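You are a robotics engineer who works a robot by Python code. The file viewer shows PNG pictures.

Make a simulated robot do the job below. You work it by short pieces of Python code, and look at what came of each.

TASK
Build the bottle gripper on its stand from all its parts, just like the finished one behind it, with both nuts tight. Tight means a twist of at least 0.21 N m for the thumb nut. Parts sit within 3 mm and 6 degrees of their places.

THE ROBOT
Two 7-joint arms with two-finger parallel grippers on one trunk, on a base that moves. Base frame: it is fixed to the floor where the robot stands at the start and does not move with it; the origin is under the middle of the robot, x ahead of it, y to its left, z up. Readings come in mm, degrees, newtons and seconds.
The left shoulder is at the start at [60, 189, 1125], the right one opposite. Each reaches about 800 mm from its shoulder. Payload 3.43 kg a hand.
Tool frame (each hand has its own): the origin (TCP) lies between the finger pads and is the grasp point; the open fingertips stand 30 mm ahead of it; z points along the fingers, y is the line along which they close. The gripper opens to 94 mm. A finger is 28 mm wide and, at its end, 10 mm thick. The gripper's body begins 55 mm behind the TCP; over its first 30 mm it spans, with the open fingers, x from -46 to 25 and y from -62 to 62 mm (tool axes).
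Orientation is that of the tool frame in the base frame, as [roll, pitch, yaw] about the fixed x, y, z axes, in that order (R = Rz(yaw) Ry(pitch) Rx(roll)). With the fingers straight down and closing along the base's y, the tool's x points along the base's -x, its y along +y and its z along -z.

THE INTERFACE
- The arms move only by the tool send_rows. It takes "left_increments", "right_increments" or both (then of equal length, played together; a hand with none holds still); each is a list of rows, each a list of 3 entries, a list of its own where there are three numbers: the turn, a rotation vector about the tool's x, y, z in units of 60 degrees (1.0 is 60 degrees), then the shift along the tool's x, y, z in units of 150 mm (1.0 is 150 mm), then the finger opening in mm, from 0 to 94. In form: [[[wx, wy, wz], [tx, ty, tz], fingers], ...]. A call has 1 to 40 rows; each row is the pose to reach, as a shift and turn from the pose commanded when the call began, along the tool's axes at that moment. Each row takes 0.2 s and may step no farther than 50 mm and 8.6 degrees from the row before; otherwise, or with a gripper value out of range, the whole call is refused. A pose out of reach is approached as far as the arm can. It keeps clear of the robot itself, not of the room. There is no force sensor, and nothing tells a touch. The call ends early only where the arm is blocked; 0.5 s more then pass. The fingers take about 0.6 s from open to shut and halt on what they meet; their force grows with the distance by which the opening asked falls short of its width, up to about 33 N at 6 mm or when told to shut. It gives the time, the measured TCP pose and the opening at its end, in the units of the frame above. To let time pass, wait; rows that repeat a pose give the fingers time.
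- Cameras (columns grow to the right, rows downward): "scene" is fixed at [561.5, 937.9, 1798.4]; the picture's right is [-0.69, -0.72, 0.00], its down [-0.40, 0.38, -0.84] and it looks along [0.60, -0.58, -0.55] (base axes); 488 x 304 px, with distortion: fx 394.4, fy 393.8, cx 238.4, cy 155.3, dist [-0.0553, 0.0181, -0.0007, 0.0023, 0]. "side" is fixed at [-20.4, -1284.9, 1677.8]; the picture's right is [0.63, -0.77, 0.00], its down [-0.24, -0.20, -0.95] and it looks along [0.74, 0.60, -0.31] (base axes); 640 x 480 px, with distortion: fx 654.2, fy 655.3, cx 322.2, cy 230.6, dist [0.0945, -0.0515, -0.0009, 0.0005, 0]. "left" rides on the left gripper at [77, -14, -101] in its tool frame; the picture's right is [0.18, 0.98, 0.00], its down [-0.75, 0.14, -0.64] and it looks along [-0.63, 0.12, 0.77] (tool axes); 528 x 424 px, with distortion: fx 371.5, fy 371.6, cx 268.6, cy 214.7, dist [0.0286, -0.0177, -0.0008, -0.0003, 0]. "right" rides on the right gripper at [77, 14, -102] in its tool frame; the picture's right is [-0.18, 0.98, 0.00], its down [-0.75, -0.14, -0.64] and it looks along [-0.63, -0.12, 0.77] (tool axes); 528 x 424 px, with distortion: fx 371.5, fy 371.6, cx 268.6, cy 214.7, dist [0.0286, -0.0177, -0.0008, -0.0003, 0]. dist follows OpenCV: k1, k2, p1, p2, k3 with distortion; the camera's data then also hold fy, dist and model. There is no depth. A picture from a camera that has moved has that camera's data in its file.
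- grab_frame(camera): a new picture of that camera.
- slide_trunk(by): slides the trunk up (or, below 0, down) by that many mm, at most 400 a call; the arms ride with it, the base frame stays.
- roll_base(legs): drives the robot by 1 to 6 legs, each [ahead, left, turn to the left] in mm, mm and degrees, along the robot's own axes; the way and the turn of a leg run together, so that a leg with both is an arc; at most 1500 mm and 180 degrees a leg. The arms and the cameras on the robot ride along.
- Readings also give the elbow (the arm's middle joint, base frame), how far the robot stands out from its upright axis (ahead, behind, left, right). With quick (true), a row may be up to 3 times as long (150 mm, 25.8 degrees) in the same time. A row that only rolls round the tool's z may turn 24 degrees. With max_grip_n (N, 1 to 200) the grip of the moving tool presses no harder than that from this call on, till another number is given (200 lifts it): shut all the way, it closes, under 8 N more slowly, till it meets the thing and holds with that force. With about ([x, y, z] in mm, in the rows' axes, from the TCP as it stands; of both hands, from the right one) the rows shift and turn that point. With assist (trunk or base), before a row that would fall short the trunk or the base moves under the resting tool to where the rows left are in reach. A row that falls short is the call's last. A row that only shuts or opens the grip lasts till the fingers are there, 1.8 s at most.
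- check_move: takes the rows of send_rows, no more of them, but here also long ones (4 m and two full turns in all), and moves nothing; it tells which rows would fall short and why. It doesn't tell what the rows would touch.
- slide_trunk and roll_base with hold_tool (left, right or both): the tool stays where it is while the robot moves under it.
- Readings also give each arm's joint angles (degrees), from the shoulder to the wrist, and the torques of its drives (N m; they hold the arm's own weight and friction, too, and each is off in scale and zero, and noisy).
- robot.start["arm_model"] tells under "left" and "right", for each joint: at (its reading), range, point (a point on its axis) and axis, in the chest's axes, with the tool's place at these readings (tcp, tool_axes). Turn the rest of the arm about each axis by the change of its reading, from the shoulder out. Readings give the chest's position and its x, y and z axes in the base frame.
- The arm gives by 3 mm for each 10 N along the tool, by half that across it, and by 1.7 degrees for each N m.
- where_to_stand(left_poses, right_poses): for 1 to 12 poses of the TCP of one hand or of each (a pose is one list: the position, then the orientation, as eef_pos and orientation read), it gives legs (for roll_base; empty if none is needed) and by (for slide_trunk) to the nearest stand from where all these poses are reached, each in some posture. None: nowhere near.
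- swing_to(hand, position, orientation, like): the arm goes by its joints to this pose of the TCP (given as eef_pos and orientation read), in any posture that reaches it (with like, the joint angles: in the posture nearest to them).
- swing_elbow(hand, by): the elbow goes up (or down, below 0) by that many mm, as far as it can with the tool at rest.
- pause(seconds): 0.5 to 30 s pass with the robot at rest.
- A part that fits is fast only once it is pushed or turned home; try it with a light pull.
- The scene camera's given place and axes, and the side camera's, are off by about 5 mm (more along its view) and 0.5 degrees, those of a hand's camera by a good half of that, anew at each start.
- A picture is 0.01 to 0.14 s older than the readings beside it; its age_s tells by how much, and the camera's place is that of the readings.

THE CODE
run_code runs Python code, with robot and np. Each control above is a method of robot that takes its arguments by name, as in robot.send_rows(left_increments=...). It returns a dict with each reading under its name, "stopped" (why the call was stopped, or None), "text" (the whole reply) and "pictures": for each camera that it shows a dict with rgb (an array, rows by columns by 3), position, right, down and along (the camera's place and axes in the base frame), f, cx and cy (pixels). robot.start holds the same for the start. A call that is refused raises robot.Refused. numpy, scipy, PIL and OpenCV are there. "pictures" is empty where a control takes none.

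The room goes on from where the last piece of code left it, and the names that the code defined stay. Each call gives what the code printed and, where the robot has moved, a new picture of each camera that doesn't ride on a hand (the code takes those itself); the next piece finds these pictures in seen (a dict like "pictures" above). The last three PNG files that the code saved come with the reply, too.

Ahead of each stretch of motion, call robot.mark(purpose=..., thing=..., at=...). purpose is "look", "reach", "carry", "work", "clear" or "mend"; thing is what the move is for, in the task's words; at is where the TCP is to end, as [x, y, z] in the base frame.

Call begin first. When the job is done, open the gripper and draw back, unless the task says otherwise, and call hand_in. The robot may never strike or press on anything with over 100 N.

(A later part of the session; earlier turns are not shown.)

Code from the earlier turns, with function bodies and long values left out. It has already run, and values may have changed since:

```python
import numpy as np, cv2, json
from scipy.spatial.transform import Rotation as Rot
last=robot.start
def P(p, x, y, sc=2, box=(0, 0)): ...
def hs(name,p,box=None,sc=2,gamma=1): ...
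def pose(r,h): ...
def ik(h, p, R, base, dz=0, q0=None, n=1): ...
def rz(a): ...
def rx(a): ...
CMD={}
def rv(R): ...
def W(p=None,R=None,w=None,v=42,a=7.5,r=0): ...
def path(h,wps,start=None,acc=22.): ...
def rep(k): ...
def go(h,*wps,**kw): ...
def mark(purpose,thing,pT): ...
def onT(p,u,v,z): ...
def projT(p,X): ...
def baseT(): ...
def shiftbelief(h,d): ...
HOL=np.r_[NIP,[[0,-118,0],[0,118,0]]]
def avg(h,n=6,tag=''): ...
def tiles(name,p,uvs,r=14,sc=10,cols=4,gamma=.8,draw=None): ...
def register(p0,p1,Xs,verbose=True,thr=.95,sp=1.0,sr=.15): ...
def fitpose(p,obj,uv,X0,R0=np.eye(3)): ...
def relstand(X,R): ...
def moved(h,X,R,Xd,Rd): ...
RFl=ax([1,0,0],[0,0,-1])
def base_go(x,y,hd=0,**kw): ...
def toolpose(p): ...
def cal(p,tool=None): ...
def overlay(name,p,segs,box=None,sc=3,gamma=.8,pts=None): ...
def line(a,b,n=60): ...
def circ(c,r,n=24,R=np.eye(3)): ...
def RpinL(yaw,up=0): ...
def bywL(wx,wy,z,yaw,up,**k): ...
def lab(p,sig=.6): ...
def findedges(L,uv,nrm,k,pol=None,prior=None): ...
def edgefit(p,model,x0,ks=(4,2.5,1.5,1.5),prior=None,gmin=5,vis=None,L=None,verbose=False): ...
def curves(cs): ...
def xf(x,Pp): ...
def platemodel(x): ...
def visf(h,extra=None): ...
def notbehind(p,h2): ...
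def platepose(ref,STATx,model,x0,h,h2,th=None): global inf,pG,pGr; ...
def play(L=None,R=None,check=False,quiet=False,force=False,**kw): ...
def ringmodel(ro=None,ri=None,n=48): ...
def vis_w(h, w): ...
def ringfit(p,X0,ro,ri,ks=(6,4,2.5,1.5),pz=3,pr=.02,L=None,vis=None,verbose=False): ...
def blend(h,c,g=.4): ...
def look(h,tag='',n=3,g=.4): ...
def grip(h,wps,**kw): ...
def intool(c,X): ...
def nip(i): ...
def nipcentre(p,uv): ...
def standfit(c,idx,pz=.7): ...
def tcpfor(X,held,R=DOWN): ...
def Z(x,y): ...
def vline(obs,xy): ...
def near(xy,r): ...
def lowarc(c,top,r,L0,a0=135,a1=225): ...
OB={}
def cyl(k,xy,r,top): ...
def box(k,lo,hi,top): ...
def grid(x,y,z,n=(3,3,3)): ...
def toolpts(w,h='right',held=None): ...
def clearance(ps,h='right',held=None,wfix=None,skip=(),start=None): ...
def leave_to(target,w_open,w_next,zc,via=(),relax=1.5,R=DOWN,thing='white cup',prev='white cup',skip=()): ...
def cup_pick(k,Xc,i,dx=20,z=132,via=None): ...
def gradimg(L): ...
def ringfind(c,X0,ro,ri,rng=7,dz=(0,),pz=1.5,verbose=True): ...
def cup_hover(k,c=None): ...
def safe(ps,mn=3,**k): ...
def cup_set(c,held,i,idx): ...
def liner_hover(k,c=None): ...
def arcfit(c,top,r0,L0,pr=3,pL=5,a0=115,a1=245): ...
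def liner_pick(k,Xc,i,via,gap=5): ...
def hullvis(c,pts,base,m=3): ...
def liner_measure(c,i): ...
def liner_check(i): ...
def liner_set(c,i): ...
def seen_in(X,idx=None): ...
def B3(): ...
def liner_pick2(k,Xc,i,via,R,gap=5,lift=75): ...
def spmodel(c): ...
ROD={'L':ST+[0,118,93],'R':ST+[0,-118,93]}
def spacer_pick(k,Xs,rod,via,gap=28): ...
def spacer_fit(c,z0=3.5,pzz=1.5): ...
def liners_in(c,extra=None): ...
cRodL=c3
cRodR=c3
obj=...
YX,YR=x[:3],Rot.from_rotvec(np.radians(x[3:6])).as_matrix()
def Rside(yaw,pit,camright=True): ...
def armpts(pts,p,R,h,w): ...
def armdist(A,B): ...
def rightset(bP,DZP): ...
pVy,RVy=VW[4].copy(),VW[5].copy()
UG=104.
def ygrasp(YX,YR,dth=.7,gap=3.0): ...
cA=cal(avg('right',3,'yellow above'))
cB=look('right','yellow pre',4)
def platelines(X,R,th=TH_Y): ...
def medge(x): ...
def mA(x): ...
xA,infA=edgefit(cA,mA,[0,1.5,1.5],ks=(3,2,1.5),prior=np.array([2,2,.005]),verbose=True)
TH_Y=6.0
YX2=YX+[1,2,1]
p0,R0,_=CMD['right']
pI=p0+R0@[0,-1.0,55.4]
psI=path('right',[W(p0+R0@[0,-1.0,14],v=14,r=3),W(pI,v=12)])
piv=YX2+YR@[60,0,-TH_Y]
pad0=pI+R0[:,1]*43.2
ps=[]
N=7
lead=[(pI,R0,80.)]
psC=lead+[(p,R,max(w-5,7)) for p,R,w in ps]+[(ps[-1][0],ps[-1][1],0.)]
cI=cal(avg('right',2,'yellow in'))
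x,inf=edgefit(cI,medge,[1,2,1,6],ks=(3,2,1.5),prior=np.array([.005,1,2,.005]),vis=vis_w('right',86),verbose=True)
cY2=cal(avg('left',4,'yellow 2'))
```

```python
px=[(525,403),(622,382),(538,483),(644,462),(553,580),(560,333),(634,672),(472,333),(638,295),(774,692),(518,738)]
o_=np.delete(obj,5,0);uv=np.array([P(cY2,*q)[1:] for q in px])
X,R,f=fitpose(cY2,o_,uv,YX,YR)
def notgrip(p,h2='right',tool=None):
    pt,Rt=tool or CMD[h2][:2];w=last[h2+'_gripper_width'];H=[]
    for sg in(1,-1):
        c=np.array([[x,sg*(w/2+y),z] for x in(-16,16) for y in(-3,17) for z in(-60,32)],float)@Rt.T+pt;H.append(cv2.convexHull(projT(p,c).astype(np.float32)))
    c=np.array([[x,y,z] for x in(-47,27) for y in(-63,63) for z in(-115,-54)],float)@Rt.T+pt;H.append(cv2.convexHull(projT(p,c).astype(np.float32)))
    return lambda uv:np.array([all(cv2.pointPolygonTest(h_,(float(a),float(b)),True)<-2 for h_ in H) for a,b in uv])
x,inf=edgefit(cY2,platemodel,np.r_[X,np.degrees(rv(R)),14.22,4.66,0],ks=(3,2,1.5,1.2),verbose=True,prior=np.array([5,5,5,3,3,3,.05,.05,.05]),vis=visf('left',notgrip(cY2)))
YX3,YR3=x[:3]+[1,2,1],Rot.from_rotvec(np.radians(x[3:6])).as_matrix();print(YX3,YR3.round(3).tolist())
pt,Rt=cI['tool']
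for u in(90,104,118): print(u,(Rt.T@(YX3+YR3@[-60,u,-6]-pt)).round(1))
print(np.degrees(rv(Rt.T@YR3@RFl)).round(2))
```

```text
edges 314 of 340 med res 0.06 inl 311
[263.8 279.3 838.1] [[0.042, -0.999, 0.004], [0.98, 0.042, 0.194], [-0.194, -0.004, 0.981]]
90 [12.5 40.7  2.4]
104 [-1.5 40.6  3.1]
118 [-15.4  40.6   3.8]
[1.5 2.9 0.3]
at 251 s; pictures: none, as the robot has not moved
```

```python
p0,R0,_=CMD['right'];off=p0-cI['tool'][0]
pI=p0+R0@[0,0,-5.6];axv=-YR3[:,1];piv=YX3+YR3@[60,0,-TH_Y]+off;pad0=pI+R0[:,1]*43.1
rot=lambda a:Rot.from_rotvec(np.radians(a)*axv).as_matrix()
ps=[];N=7
for k in range(1,N+1):
    s=k/N;w=86+(6-86)*s;rise=(86-w)/2
    phi=np.clip((rise-2.5)/(40-2.5),0,1)*14.5;D=rot(-phi)
    Rk=D@rot(1.3*s)@R0;pad=piv+D@(pad0-R0[:,1]*min(rise,2.5)-piv)
    ps.append((pad-Rk[:,1]*w/2,Rk,w));print(ps[-1][0].round(1),round(w),round(phi,1),round((toolpts(w)@Rk.T+ps[-1][0])[:,2].min(),1),Rk[:,2].round(3))
psC=[(pI,R0,86.),(pI,R0,80.)]+[(p,R,max(w-5,2)) for p,R,w in ps]+[(ps[-1][0],ps[-1][1],0.)]
play(R=psC)
cY3=cal(avg('left',4,'yellow gripped'));cG=cal(avg('right',2,'yellow gripped'))
Xp=piv-off+rot(-14.5)@(YX3-piv+off)-[1,2,1];Rp=rot(-14.5)@YR3
overlay('a.png',cY3,platelines(Xp,Rp),sc=2);hs('b.png',cG,None,2,.7)
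```

```text
[158.7 222.7 883.2] 75 1.2 830.2 [-0.   1.  -0.2]
[158.8 223.6 882.2] 63 3.5 834.0 [-0.   1.  -0.3]
[158.9 224.3 881.2] 52 5.7 837.9 [-0.   1.  -0.3]
[158.9 224.8 880.3] 40 7.9 840.3 [-0.   0.9 -0.3]
[159.  225.  879.4] 29 10.1 842.0 [-0.   0.9 -0.4]
[159.  225.1 878.5] 17 12.3 843.7 [-0.   0.9 -0.4]
[159.  224.9 877.7] 6 14.5 845.6 [-0.   0.9 -0.4]
right t 253.4 at [158.  227.5 877.9] err [-1.   2.5  0.2] rot err [0.21, 0.36, -0.0] w 5.7 q [-14.0, 57.5, 28.5, 73.4, -86.7, -61.5, -66.0] tq [-0.21, -15.98, -9.02, -2.68, 0.1, -0.71, -0.2] chest z 1146.0
at 253 s; pictures: scene, side, a.png, b.png
```

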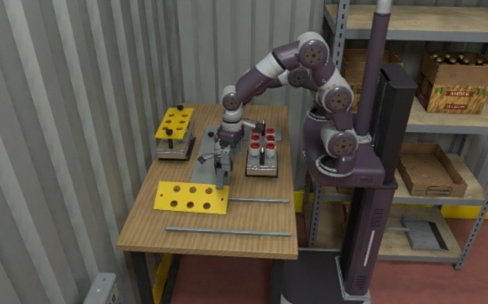

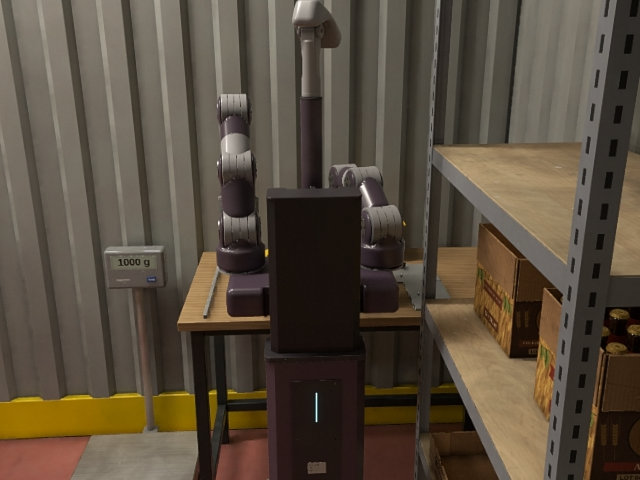

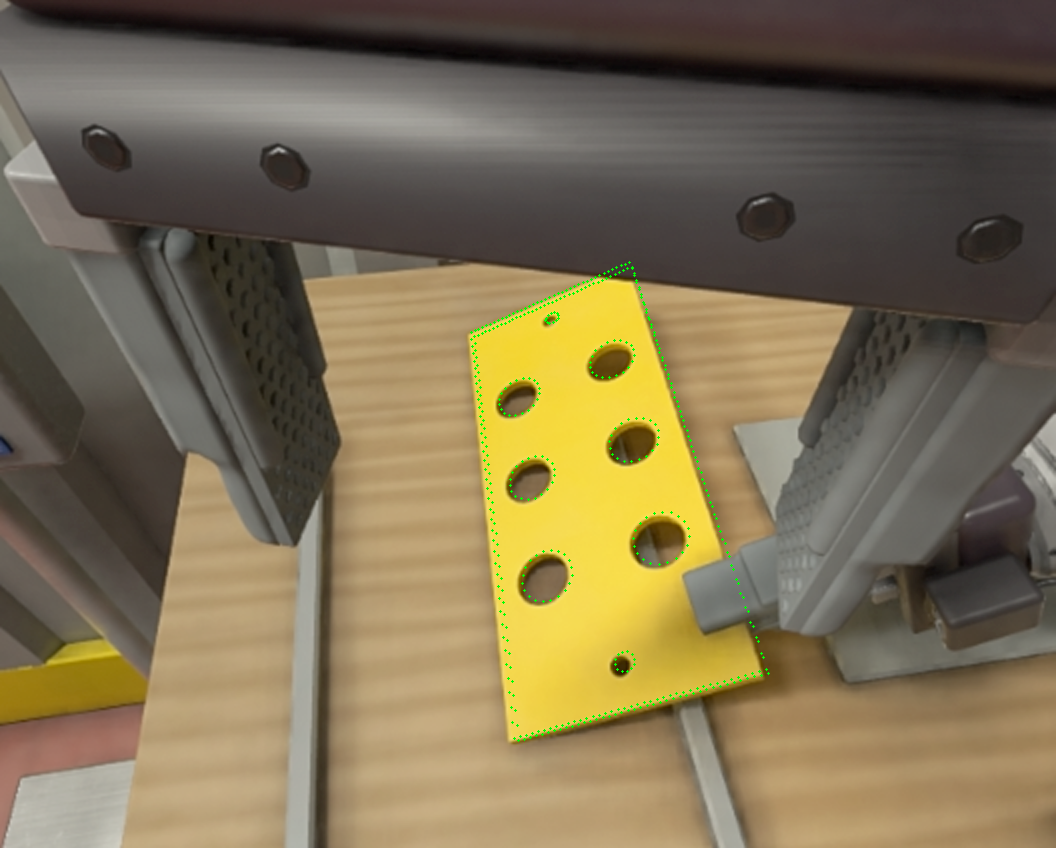

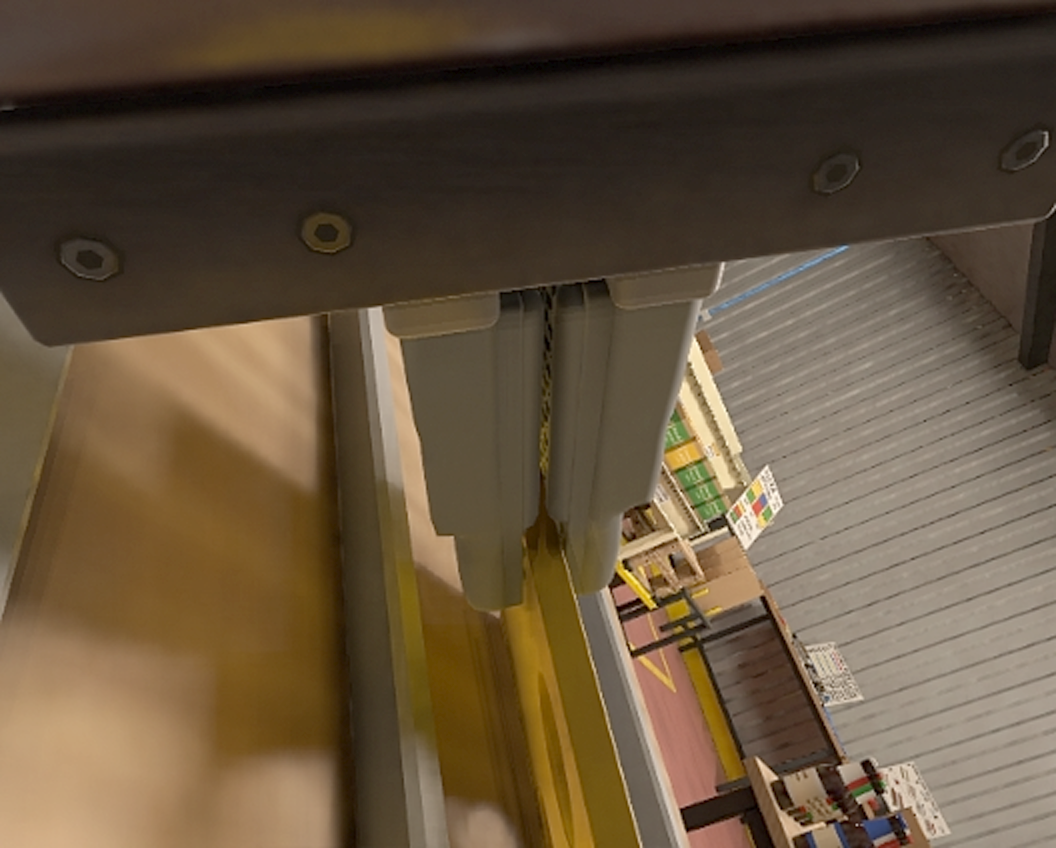

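```python
def yfit(c,X,R,ks=(4,3,2,1.5,1.2),tool=None,verbose=True):
    x,inf=edgefit(c,platemodel,np.r_[X,np.degrees(rv(R)),14.22,4.66,0],ks=ks,verbose=verbose,prior=np.array([5,5,5,3,3,3,.05,.05,.05]),vis=visf('left',notgrip(c,tool=tool)))
    return x[:3],Rot.from_rotvec(np.radians(x[3:6])).as_matrix(),inf
def inhand(X,R,tool):
    pt,Rt=tool;t,Rr=Rt.T@(X-pt),Rt.T@R;print('plate in tool',t.round(1),np.degrees(rv(RFl@Rr)).round(2).tolist(),'edge z',(t+Rr@[-60,UG,-3]).round(1));return t,Rr
X,R,inf=yfit(cY3,Xp,Rp);tH_,RH_=inhand(X+[1,2,1],R,cG['tool'])
p0,R0,_=CMD['right']
mark('carry','yellow plate',[-71,104,961])
R1=Rside(90,3);p1=p0+[6,-14,52]
go('right',W(p0+[0,-1,10],Rside(90,21),v=8,a=4,r=4),W(p1,R1,v=18,a=5))
cY4=cal(avg('left',4,'yellow lifted'));cG=cal(avg('right',2,'yellow lifted'));pt,Rt=cG['tool']
X,R,inf=yfit(cY4,pt+Rt@tH_-[1,2,1],Rt@RH_,ks=(8,6,4,3,2,1.5,1.2));tH_,RH_=inhand(X+[1,2,1],R,cG['tool'])
overlay('a.png',cY4,platelines(X,R),sc=2);hs('b.png',cG,None,2,.7)
```

```text
edges 321 of 340 med res 0.08 inl 318
plate in tool [104.9  -3.9  65.8] [0.12, -0.43, -2.97] edge z [-2.1 -0.7 11.3]
right t 255.1 at [163.1 211.4 929.8] err [-1.9  0.4  0.1] rot err [-0.4, 0.5, 0.0] w 5.7 q [-9.5, 60.6, 30.1, 70.2, -81.6, -83.6, -70.8] tq [-0.89, -18.11, -10.4, -3.51, 0.64, -2.37, -0.44] chest z 1146.0
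edges 213 of 340 med res 0.07 inl 210
plate in tool [104.9  -3.9  66.2] [0.16, 0.11, -3.02] edge z [-2.1 -1.3 11.7]
at 255 s; pictures: scene, side, a.png, b.png
```

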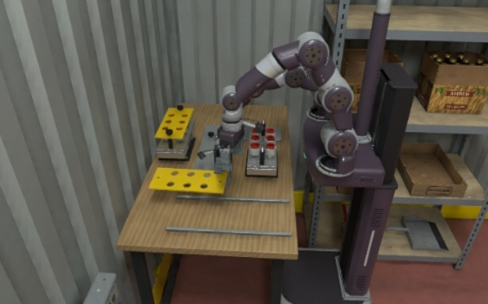

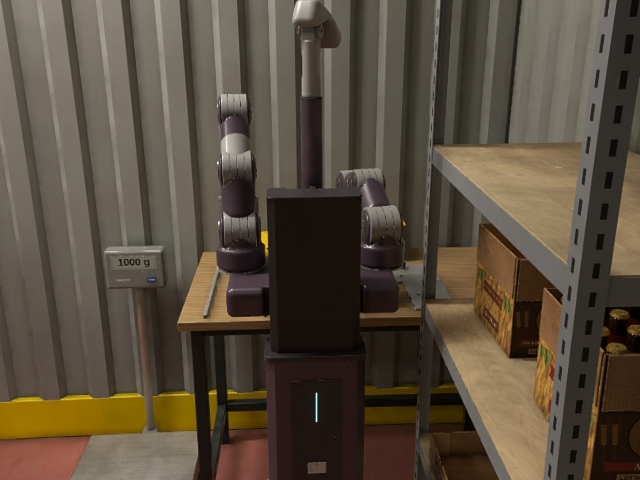

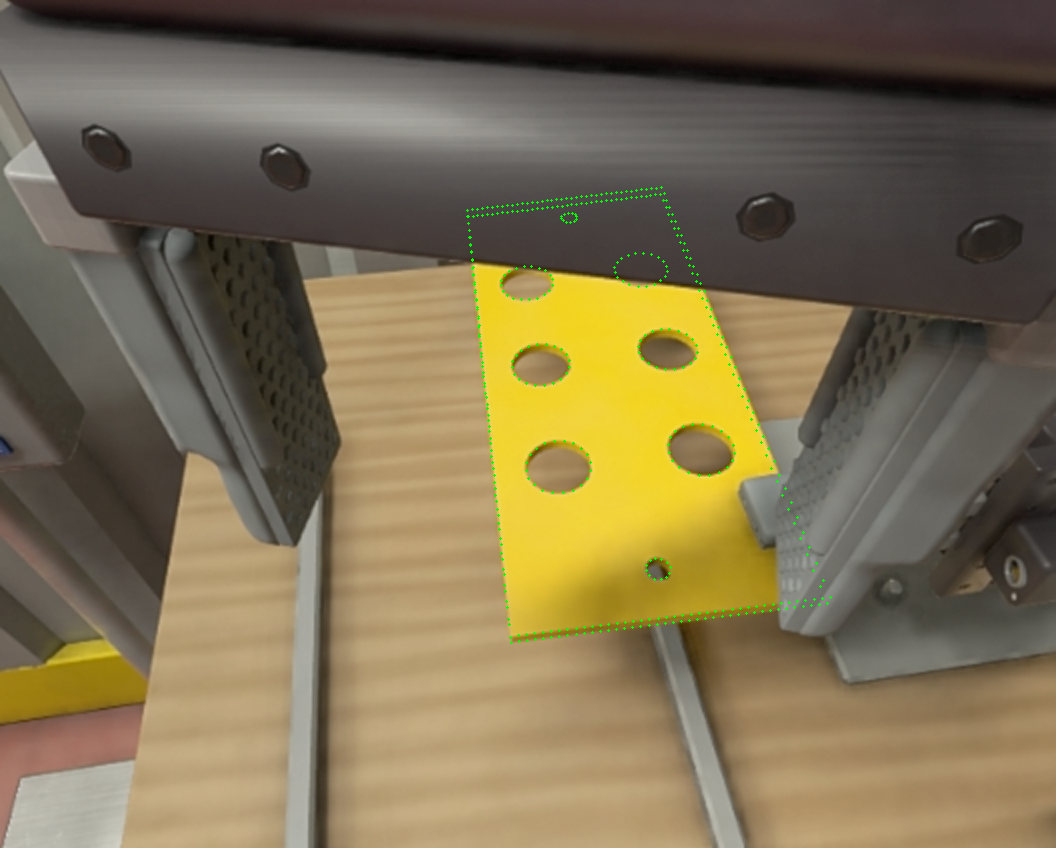

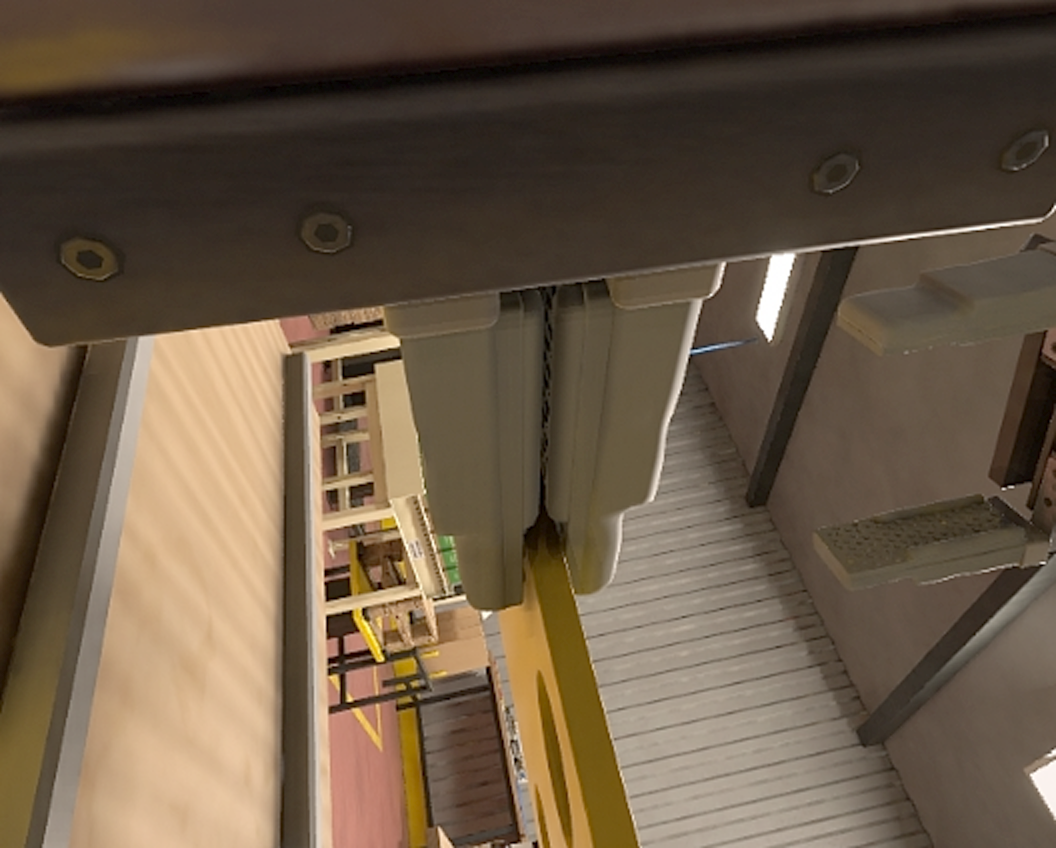

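```python
YP=np.array([[a,b_,z] for a in np.linspace(-60,60,7) for b_ in np.linspace(-138,138,15) for z in(0,-6)])
def ytool(X,R): Rt=R@RH_.T;return X-Rt@tH_,Rt
def yclear(ps,skip=(),start=None):
    ps=[start or CMD['right']]+list(ps);res={}
    for a,R,w in ps:
        Q=np.vstack([(YP@RH_.T+tH_)@R.T+a,toolpts(6 if w<6 else w)@R.T+a,np.vstack([circ([0,0,z],45,12) for z in(-130,-170,-205,-240)])@R.T+a])
        for k,o in OB.items():
            if k in skip: continue
            dh=np.linalg.norm(Q[:,:2]-o[1],axis=1)-o[2] if o[0]=='c' else np.linalg.norm(np.maximum(np.maximum(o[1]-Q[:,:2],Q[:,:2]-o[2]),0),axis=1)
            dv=Q[:,2]-o[3];d=np.where((dh<=0)&(dv<=0),np.maximum(dv,dh if o[0]=='c' else -1e3),np.hypot(np.maximum(dh,0),np.maximum(dv,0))).min();res[k]=min(res.get(k,1e9),d)
    return sorted([(round(float(v),1),k) for k,v in res.items()])[:4]
OB.pop('yellow',None)
b=B3();dz=baseT()[1];UP=50;bP=(-548,135,0);dB=np.array([bP[0]-b[0],bP[1]-b[1],0]);print(b,dz,dB)
pRef,RRef=ytool(np.array([83,-55,1048.]),np.eye(3));print(pRef)
stR=(CMD['right'][0]+[0,0,UP],CMD['right'][1],0.);stL=(CMD['left'][0]+[0,0,UP],CMD['left'][1],94.)
psR=path('right',[W([185,185,1050],Rside(80,0),v=30,a=6,r=40),W([215,110,1050],Rside(42,0),v=30,a=6.5,r=40),W(pRef-dB,RRef,v=30,a=6.5)],start=stR,acc=14)
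psL=path('left',[W([110,330,1200],r=40),W(pVy-dB+[-30,60,40],Rot.from_rotvec(.8*rv(RVy@stL[1].T)).as_matrix()@stL[1],r=40),W(pVy-dB,RVy)],start=stL)
print(len(psR),len(psL),yclear(psR,start=stR),yclear([(pRef-dB*t,RRef,0) for t in np.linspace(1,0,25)],start=psR[-1]))
n=max(len(psR),len(psL)+3);psL=[stL]*0+psL[:1]*0+psL;
def resamp(ps,n,st):
    ps=[st]+list(ps);out=[]
    for t in np.linspace(0,len(ps)-1,n+1)[1:]:
        i=min(int(t),len(ps)-2);f=t-i;A,B=ps[i],ps[i+1];out.append((A[0]+f*(B[0]-A[0]),A[1]@Rot.from_rotvec(f*rv(A[1].T@B[1])).as_matrix(),A[2]+f*(B[2]-A[2])))
    return out
n=max(len(psR),len(psL));psL=resamp(psL,n,stL);psR=resamp(psR,n,stR)
qr=last['right_joint angles'];ql=last['left_joint angles']
for (pr,Rr,_),(pl,Rl,_) in zip(psR,psL):
    qr,er,ptr=ik('right',pr,Rr,b,dz+UP,q0=qr);ql,el,ptl=ik('left',pl,Rl,b,dz+UP,q0=ql)
    A=armpts(ptr,pr,Rr,'right',6);A=(np.vstack([A[0],(YP@RH_.T+tH_)@Rr.T+pr]),np.r_[A[1],np.zeros(len(YP))])
    print(qr.round(),er,ql.round(),el,round(armdist(A,armpts(ptl,pl,Rl,'left',94))),((YP@RH_.T+tH_)@Rr.T+pr)[:,0].max().round())
```

```text
(np.float64(-308.7270808002277), np.float64(123.40907414193542), np.float64(0.3494757875829606)) 21.499999999999773 [-239.3   11.6    0. ]
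[  11.4   46.2 1043.6]
17 17 [(40.6, 'l4'), (45.2, 'l3'), (45.9, 'l5'), (47.6, 'l1')] [(22.8, 'l2'), (22.8, 'l5'), (23.0, 'l1'), (23.0, 'l4')]
[ -9.  60.  30.  70. -81. -84. -71.] 0.0 [  4.  12.   7. 109.   0.  52. -24.] 0.0 136 414.0
[ -8.  57.  31.  73. -79. -84. -72.] 0.0 [  3.  19. -12. 117.   0.  54. -23.] 7.0 148 424.0
[ -7.  52.  32.  78. -76. -84. -72.] 0.0 [  0.  18. -12. 115.  -1.  54. -26.] 12.9 141 438.0
[ -6.  48.  34.  82. -71. -84. -74.] 0.0 [ -3.  19. -12. 113.  -2.  54. -30.] 11.5 130 453.0
[ -6.  45.  36.  85. -66. -84. -77.] 0.0 [ -5.  21. -12. 110.  -3.  54. -35.] 8.5 124 463.0
[ -5.  43.  37.  88. -60. -84. -80.] 0.0 [ -7.  22. -12. 108.  -3.  54. -39.] 5.5 123 470.0
[ -5.  41.  39.  91. -54. -84. -82.] 0.0 [ -9.  24. -12. 106.  -4.  54. -44.] 2.7 118 474.0
[ -5.  39.  40.  93. -47. -85. -85.] 0.0 [-11.  26. -13. 103.  -5.  54. -49.] 0.0 113 474.0
[ -6.  38.  42.  95. -40. -86. -86.] 0.0 [-12.  27. -13. 101.  -5.  53. -55.] 0.0 108 472.0
[ -7.  37.  43.  96. -33. -87. -88.] 0.0 [-14.  29. -13. 100.  -5.  51. -60.] 0.0 104 466.0
[ -8.  37.  43.  97. -25. -88. -89.] 0.0 [-15.  30. -13.  98.  -5.  50. -66.] 0.0 100 458.0
[-10.  36.  44.  98. -18. -88. -90.] 0.0 [-16.  32. -13.  96.  -4.  49. -73.] 0.0 96 448.0
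[-11.  36.  44.  98. -10. -89. -90.] 0.0 [-17.  34. -13.  94.  -4.  47. -79.] 0.0 91 435.0
[-13.  37.  44.  98.  -2. -89. -90.] 0.0 [-19.  36. -13.  91.  -3.  46. -86.] 0.0 83 419.0
[-15.  37.  44.  97.   6. -88. -90.] 0.0 [-20.  39. -13.  89.  -2.  44. -92.] 0.0 71 402.0
[-16.  38.  43.  96.  12. -88. -91.] 0.0 [-21.  42. -12.  87.  -1.  42. -98.] 0.0 61 387.0
[-16.  38.  43.  96.  14. -87. -91.] 0.0 [ -22.   43.  -12.   86.   -1.   41. -101.] 0.0 58 382.0
at 255 s; pictures: none, as the robot has not moved
```

```python
def plan(stR,stL):
    psR=path('right',[W([160,185,1048],Rside(80,0),v=30,a=6,r=40),W([192,105,1048],Rside(42,0),v=30,a=6.5,r=40),W(pRef-dB,RRef,v=30,a=6.5)],start=stR,acc=14)
    psL=path('left',[W((stL[0]+pVy-dB)/2+[10,20,22],Rot.from_rotvec(.55*rv(RVy@stL[1].T)).as_matrix()@stL[1],r=80),W(pVy-dB,RVy)],start=stL)
    n=max(len(psR),len(psL));return resamp(psR,n,stR),resamp(psL,n,stL)
psR,psL=plan(stR,stL);print(yclear(psR,start=stR));qr=last['right_joint angles'];ql=last['left_joint angles'];o=[]
for (pr,Rr,_),(pl,Rl,_) in zip(psR,psL):
    qr,er,ptr=ik('right',pr,Rr,b,dz+UP,q0=qr);ql,el,ptl=ik('left',pl,Rl,b,dz+UP,q0=ql)
    A=armpts(ptr,pr,Rr,'right',6);A=(np.vstack([A[0],(YP@RH_.T+tH_)@Rr.T+pr]),np.r_[A[1],np.zeros(len(YP))])
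    o.append((er,el,round(ql[5]),round(armdist(A,armpts(ptl,pl,Rl,'left',94))),((YP@RH_.T+tH_)@Rr.T+pr)[:,0].max().round()))
o=np.array(o);print(o.max(0),o.min(0));assert o[:,:2].max()<1 and o[:,3].min()>45
last=robot.slide_trunk(by=UP);print(last['stopped'])
for h in('left','right'): shiftbelief(h,[0,0,UP]);rep(h)
psR,psL=plan(CMD['right'],CMD['left'])
play(L=psL,R=psR)
```

```text
[(40.3, 'l5'), (40.5, 'l4'), (43.9, 'l3'), (44.5, 'l1')]
[  0.   0.  50. 126. 451.] [  0.   0.  41.  58. 382.]
None
left t 256.3 at [  98.   340.9 1135.3] err [ 1.   0.2 -0.5] rot err [0.0, 0.0, 0.0] w 93.5 q [4.4, 11.6, 8.3, 109.9, 0.3, 50.1, -24.3] tq [-0.26, -8.99, -7.91, -2.14, 0.03, -0.01, -0.01] chest z 1195.3
right t 256.3 at [164.3 210.9 979.5] err [-0.7 -0.  -0.2] rot err [-0.1, 0.4, -0.2] w 5.7 q [-9.4, 61.5, 28.3, 71.7, -81.5, -83.9, -71.4] tq [-1.0, -18.59, -9.94, -3.41, 0.69, -2.43, -0.53] chest z 1195.3
left t 261.2 at [ 267.6  109.5 1155.1] err [ 0.4 -0.6  1.1] rot err [-0.01, -0.0, -0.04] w 93.5 q [-21.9, 35.1, 2.9, 77.3, -0.9, 42.0, -100.9] tq [-0.38, -13.36, -10.34, -3.36, -0.03, -0.8, -0.01] chest z 1195.9
right t 261.2 at [ 249.4   35.3 1044.9] err [-1.3  0.7  1.3] rot err [0.27, -0.08, 0.08] w 5.7 q [-16.7, 37.5, 42.8, 97.4, 13.9, -88.1, -90.4] tq [-0.71, -15.88, -9.78, -3.04, -0.04, -2.51, -0.49] chest z 1195.9
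at 261 s; pictures: scene, side
```

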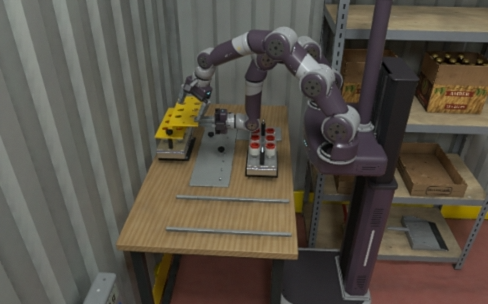

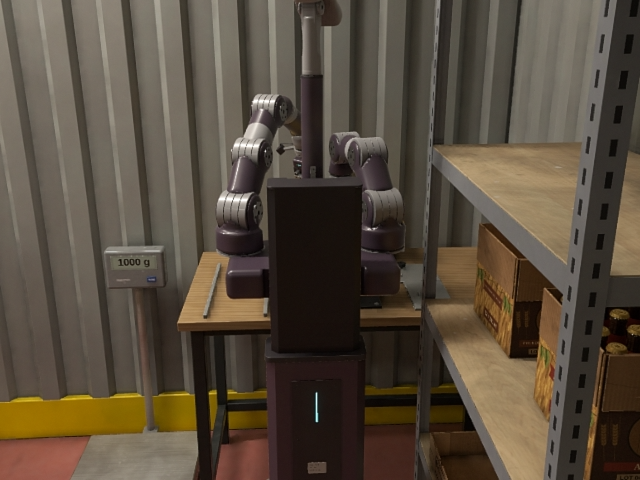

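```python
b=B3();r=base_go(bP[0],bP[1],b[2]);print(r['stopped'],baseT());rep('right');rep('left')
cRef=cal(avg('left',5,'yellow ref'));cG=cal(avg('right',2,'yellow ref'));pt,Rt=cG['tool']
X,R,inf=yfit(cRef,pt+Rt@tH_,Rt@RH_,ks=(8,6,4,3,2,1.5,1.2));print(X,np.degrees(rv(R)));inhand(X,R,cG['tool'])
segs=platelines(X,R)+[circ(ROD[k],3,10) for k in 'LR']+[circ(nip(j)+[0,0,70],18.9,24) for j in range(6)]
overlay('a.png',cRef,segs,sc=2);hs('b.png',cG,None,2,.7)
```

```text
t 263.6; stopped None; robot x, y, heading [1033.6, -392.3, 42.7]; stands out [641.0, 261.0, 274.0, 271.0]; chest position [1039.1, -389.3, 1195.2]; trunk travel left (down, up) [-768.0, 222.0]; 
left T [  37.4  119.3 1154.1] [157.7, -4.9, 100.4] w 93.5 q [-21.9, 35.2, 2.8, 77.2, -0.9, 42.0, -100.9]
right T [  18.6   45.1 1045.2] [-89.9, -0.1, -45.0] w 5.7 q [-16.9, 37.6, 42.7, 97.2, 14.4, -87.9, -90.8]
base T [-545.3  133.4    0. ]
None ((np.float64(-539.194341745713), np.float64(131.93677208954037), np.float64(0.34137966972917155)), np.float64(70.69999999999982))
right t 263.6 at [  18.6   45.1 1045.2] err [0. 0. 0.] rot err [0.0, 0.0, 0.0] w 5.7 q [-16.9, 37.6, 42.7, 97.2, 14.4, -87.9, -90.8] tq [-0.16, -15.31, -10.01, -3.56, -0.11, -2.44, -0.5] chest z 1195.2
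left t 263.6 at [  37.4  119.3 1154.1] err [0. 0. 0.] rot err [0.0, 0.0, 0.0] w 93.5 q [-21.9, 35.2, 2.8, 77.2, -0.9, 42.0, -100.9] tq [-0.08, -13.53, -10.4, -3.04, 0.04, -0.76, -0.01] chest z 1195.2
edges 211 of 340 med res 0.11 inl 210
[  91.8  -53.3 1047.8] [ 0.1 -0.2  1.4]
plate in tool [101.8  -2.6  69.1] [0.16, -0.09, -1.43] edge z [-3.6  0.2 11.7]
at 264 s; pictures: scene, side, a.png, b.png
```

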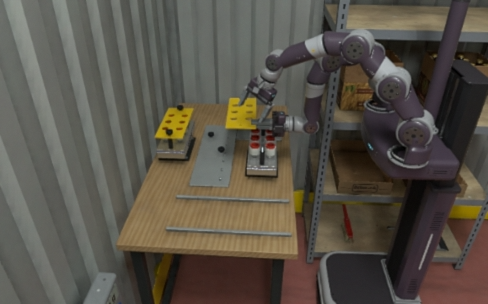

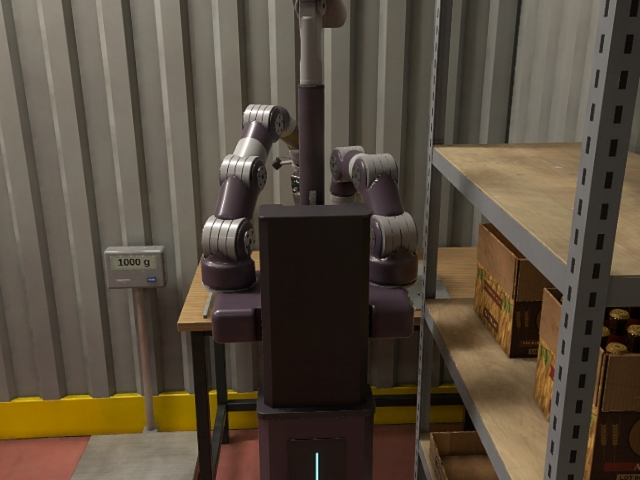

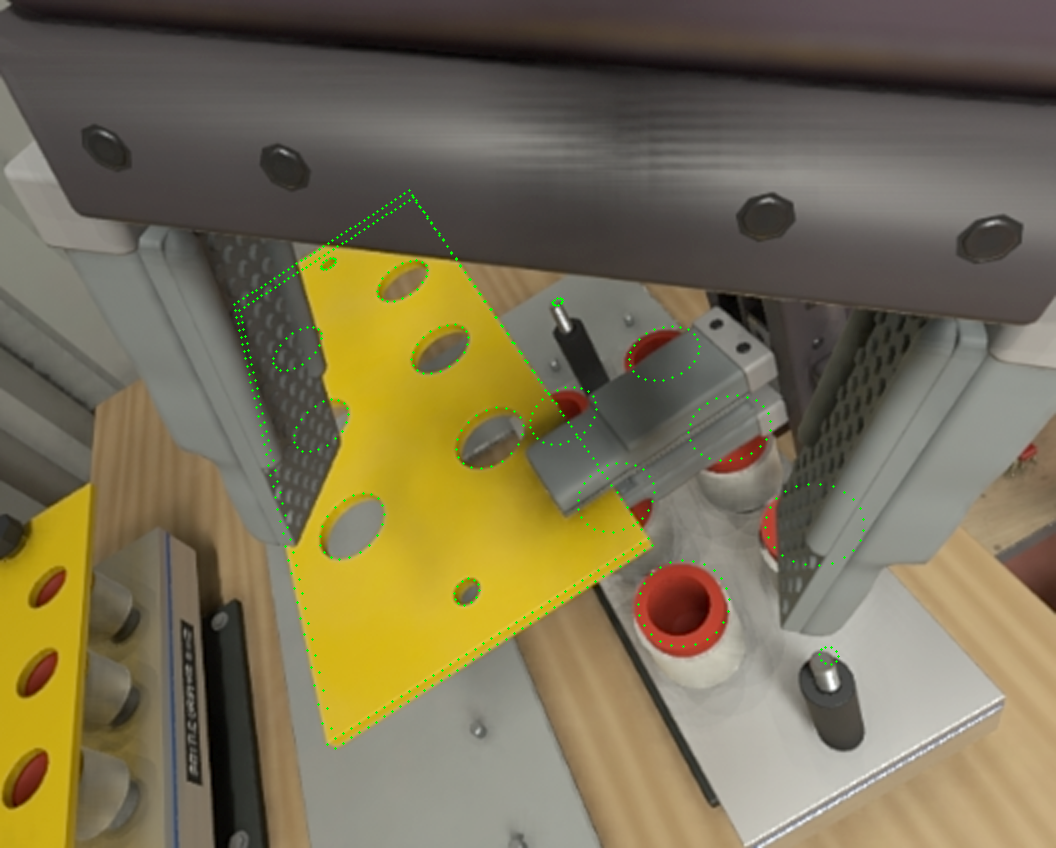

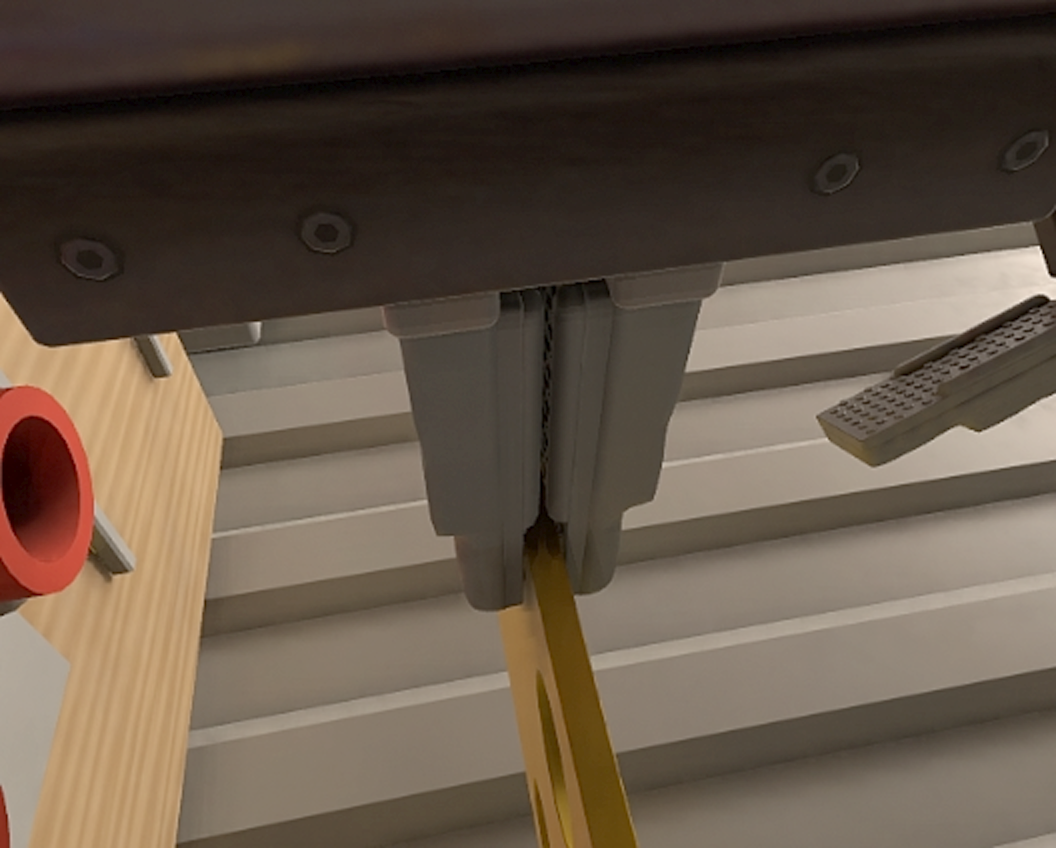

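```python
tH_,RH_=inhand(X,R,cG['tool']);Xr,Rr_=X,R
hs('a.png',cRef,(265,140,305,200),16,.8);hs('b.png',cRef,(393,315,443,385),14,.8)
```

```text
plate in tool [101.8  -2.6  69.1] [0.16, -0.09, -1.43] edge z [-3.6  0.2 11.7]
at 264 s; pictures: a.png, b.png
```

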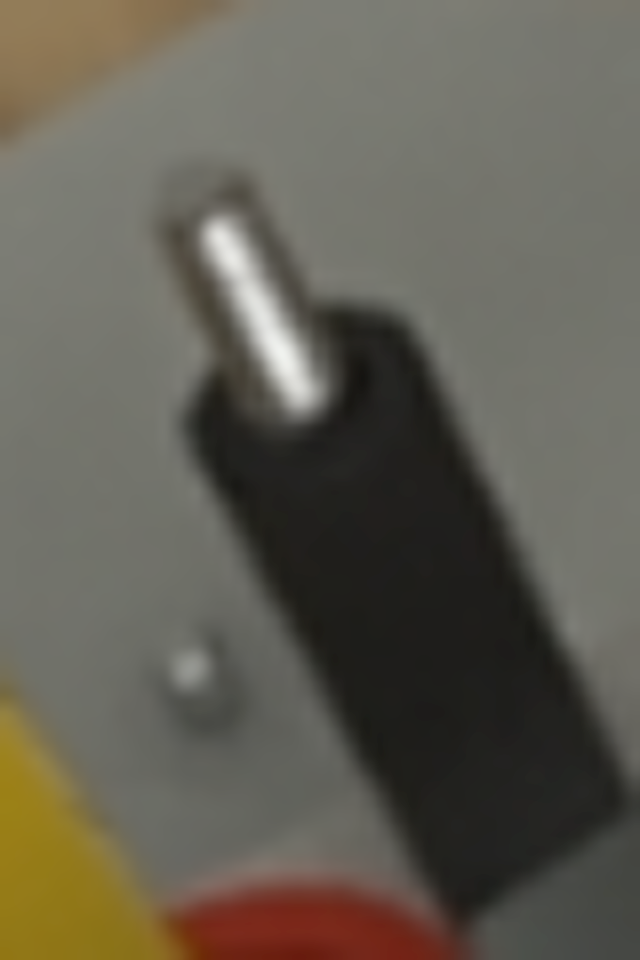

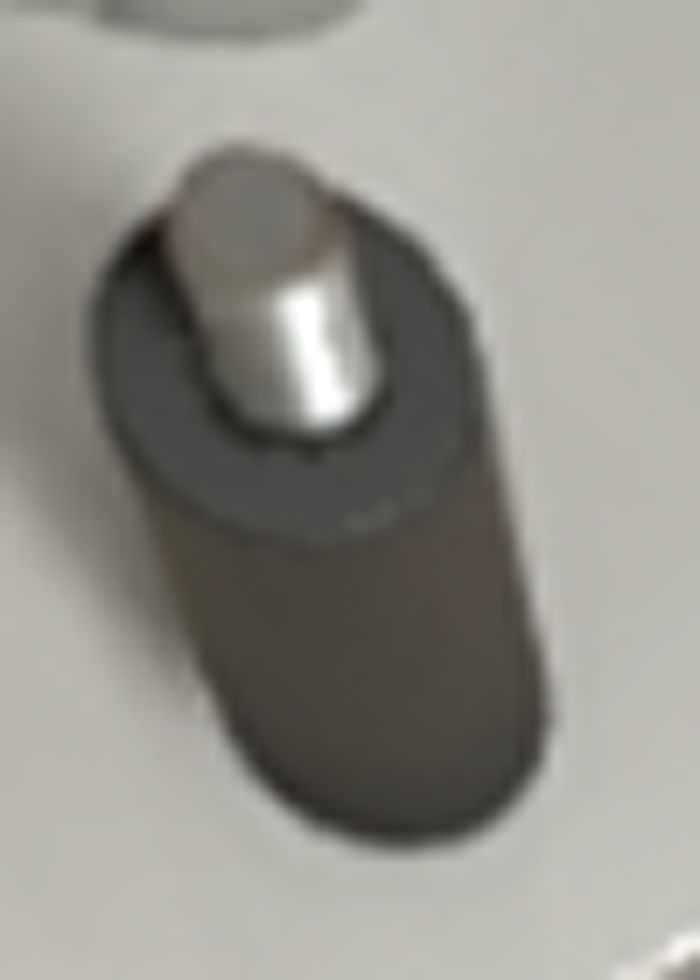

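```python
uR=P(cRef,198,188,16,(265,140));uL=P(cRef,247,208,14,(393,315))
for z in(978,980,981,982,984):
    a,b_=onT(*uL,z),onT(*uR,z);print(z,a.round(2).tolist(),b_.round(2).tolist(),round(np.linalg.norm(a-b_),2))
sR=P(cRef,297,385,16,(265,140));sL=P(cRef,287,360,14,(393,315))
for z in(956,958,960):
    a,b_=onT(*sL,z),onT(*sR,z);print(z,a.round(2).tolist(),b_.round(2).tolist(),round(np.linalg.norm(a-b_),2))
x,inf=ringfit(cRef,nip(5)+[0,0,70],18.9,13.27,pz=5,vis=visf('left'));print(x[:3]-nip(5),x[:3],inf['inl'])
x0=ringfit(cRef,ROD['L']-[0,0,23],9.55,4.6,pz=2,vis=visf('left'))[0]
x,inf=edgefit(cRef,spmodel(cRef),[*x0,0,0,59.9],ks=(3,2,1.5),prior=np.array([5,5,3,.02,.2,1,1,.01]),vis=visf('left'));print(x.round(2),inf['inl'])
hs('a.png',cRef,None,2,.8)
# rod height above the spacer, from the close pictures of the right hand
for c_,px in((cRodL,(298,172)),(cRodR,(292,130))):
    t_,f_=spacer_fit(c_);u=P(c_,*px,12,(240,170));zs=np.arange(15,28,.25);Q=np.array([onT(*u,t_[2]+z) for z in zs]);i=np.argmin(abs(Q[:,0]-t_[0]));print(zs[i],(Q[i]-t_).round(2))
```

```text
978 [-0.5, 116.35, 978.0] [-1.57, -122.47, 978.0] 238.82
980 [-0.24, 117.02, 980.0] [-1.31, -120.05, 980.0] 237.08
981 [-0.12, 117.36, 981.0] [-1.18, -118.84, 981.0] 236.2
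982 [0.01, 117.69, 982.0] [-1.05, -117.64, 982.0] 235.33
984 [0.26, 118.36, 984.0] [-0.79, -115.22, 984.0] 233.59
956 [-0.18, 116.39, 956.0] [-1.5, -123.61, 956.0] 240.0
958 [0.06, 117.01, 958.0] [-1.26, -121.36, 958.0] 238.38
960 [0.29, 117.63, 960.0] [-1.01, -119.12, 960.0] 236.75
[ 2.3 -0.  69.5] [ 30.8  62.4 957.5] 91
[ -8.1 110.2 932.    9.6   5.    6.   -0.   59.9] 54
spacer top [0.02, 0.16, 3.98] foot [-0.59, -0.44, 63.88] tilt [0.57, -0.78] 54 60
23.0 [ 0.1  0.4 23. ]
spacer top [0.44, 0.08, 2.8] foot [0.06, -0.36, 62.69] tilt [0.2, -0.36] 49 50
24.0 [-0.   0.7 24. ]
at 264 s; pictures: a.png
```

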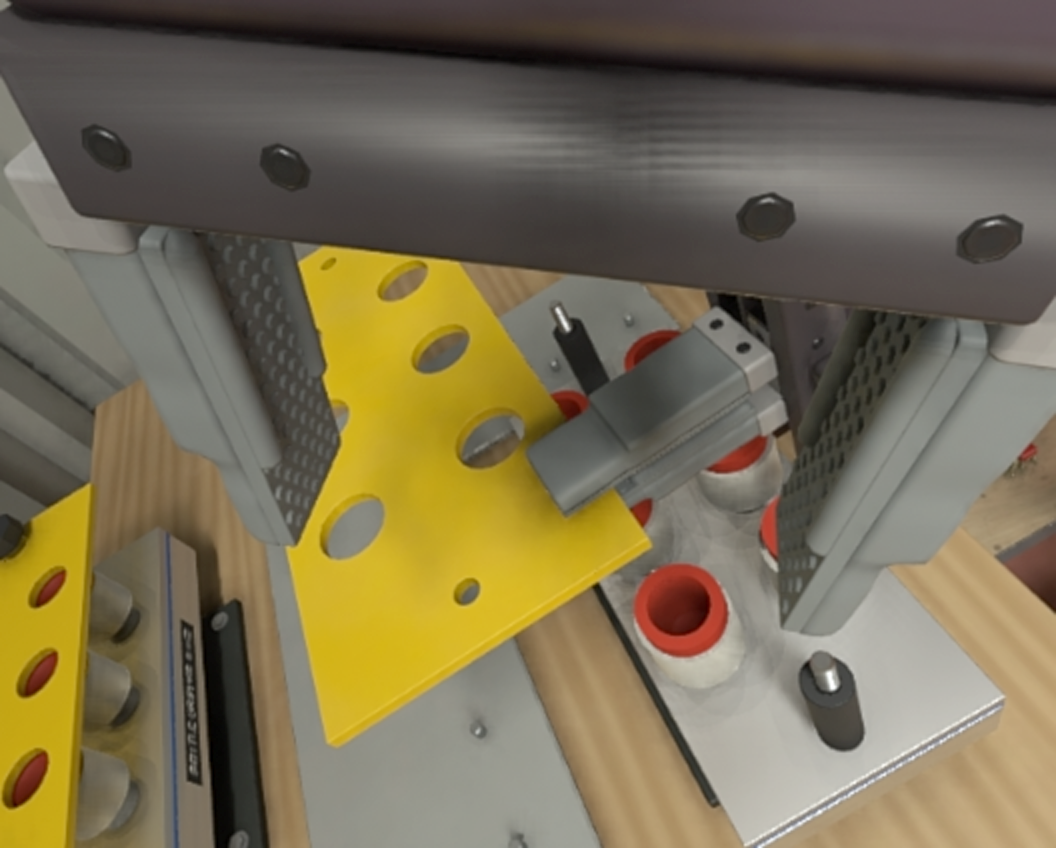

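```python
TL,TR=onT(*uL,981.2),onT(*uR,981.2);SC=(TL+TR)/2-[0,0,93];SR=rz(np.degrees(np.arctan2(-(TL-TR)[0],(TL-TR)[1])));print(SC,np.degrees(rv(SR)))
STy=np.array([onT(*P(cRef,a,b_),z) for a,b_,z in((50,585,964),(38,672,964),(28,775,964),(220,620,830),(238,832,830),(187,632,870),(195,778,870),(478,730,832),(515,834,832),(712,800,828),(163,532,898),(90,490,964),(752,836,898),(628,320,832),(640,284,824),(1000,702,898),(128,625,900),(125,708,900))])
Xd=SC+[0,0,93+6+6];pd,Rd=moved('right',Xr,Rr_,Xd,SR);print(pd)
ps=path('right',[W(pd+[14,-10,38],Rd,v=30,r=25),W(pd+[0,0,12],v=16,r=6),W(pd,v=8)],acc=14);print(yclear(ps))
print(play(R=ps+path('right',[W(pd-[0,0,31]),W(pd-[50,0,31]),W(pd+[-60,0,60])],start=ps[-1]),check=True))
play(R=ps)
def ylook(X,R,ks=(5,4,3,2,1.5,1.2)):
    global cP,cPr
    cP=cal(avg('left',4,'yellow over'));cPr=register(cRef,cP,STy)
    tool=(pose(last,'right')[0]+(cPr_off if 'cPr_off' in globals() else 0),pose(last,'right')[1])
    X,R,inf=yfit(cPr,X,R,ks=ks,tool=tool);relstand(X,R)
    overlay('a.png',cPr,platelines(X,R)+[circ(TL,3,10),circ(TR,3,10)],sc=2);tiles('b.png',cP,projT(cPr,HOL@R.T+X),r=13,sc=13,draw=inf['uv']);return X,R
X,R=ylook(Xd,SR)
```

```text
[ -0.6  -0.6 888.2] [ 0.   0.  -0.3]
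[-71.   99.9 990.7]
[(5.5, 'rodL'), (5.5, 'rodR'), (20.0, 'l2'), (23.7, 'l1')]
every row is in reach
right t 266.0 at [-71.6  97.6 990.6] err [-0.6 -2.3 -0.1] rot err [0.06, -0.1, 0.02] w 5.7 q [-36.1, 43.9, 50.5, 96.0, 35.8, -98.6, -84.1] tq [-0.61, -14.0, -7.53, -1.16, 0.39, -2.44, -0.5] chest z 1195.2
reg [1 1 1 1 1 1 1 1 1 0 1 1 1 0 1 1 1 1] [-0.25, 0.27, -0.0, 0.01, -0.05, 0.02] res 15.25 shift [0.79, 0.42]
edges 257 of 340 med res 0.09 inl 250
centre [0.36, -2.0, 104.52] rot [0.1, -0.21, 0.01] rod holes [[0.38, -2.0, 104.32], [0.34, -2.0, 104.73]]
at 266 s; pictures: scene, side, a.png, b.png
```

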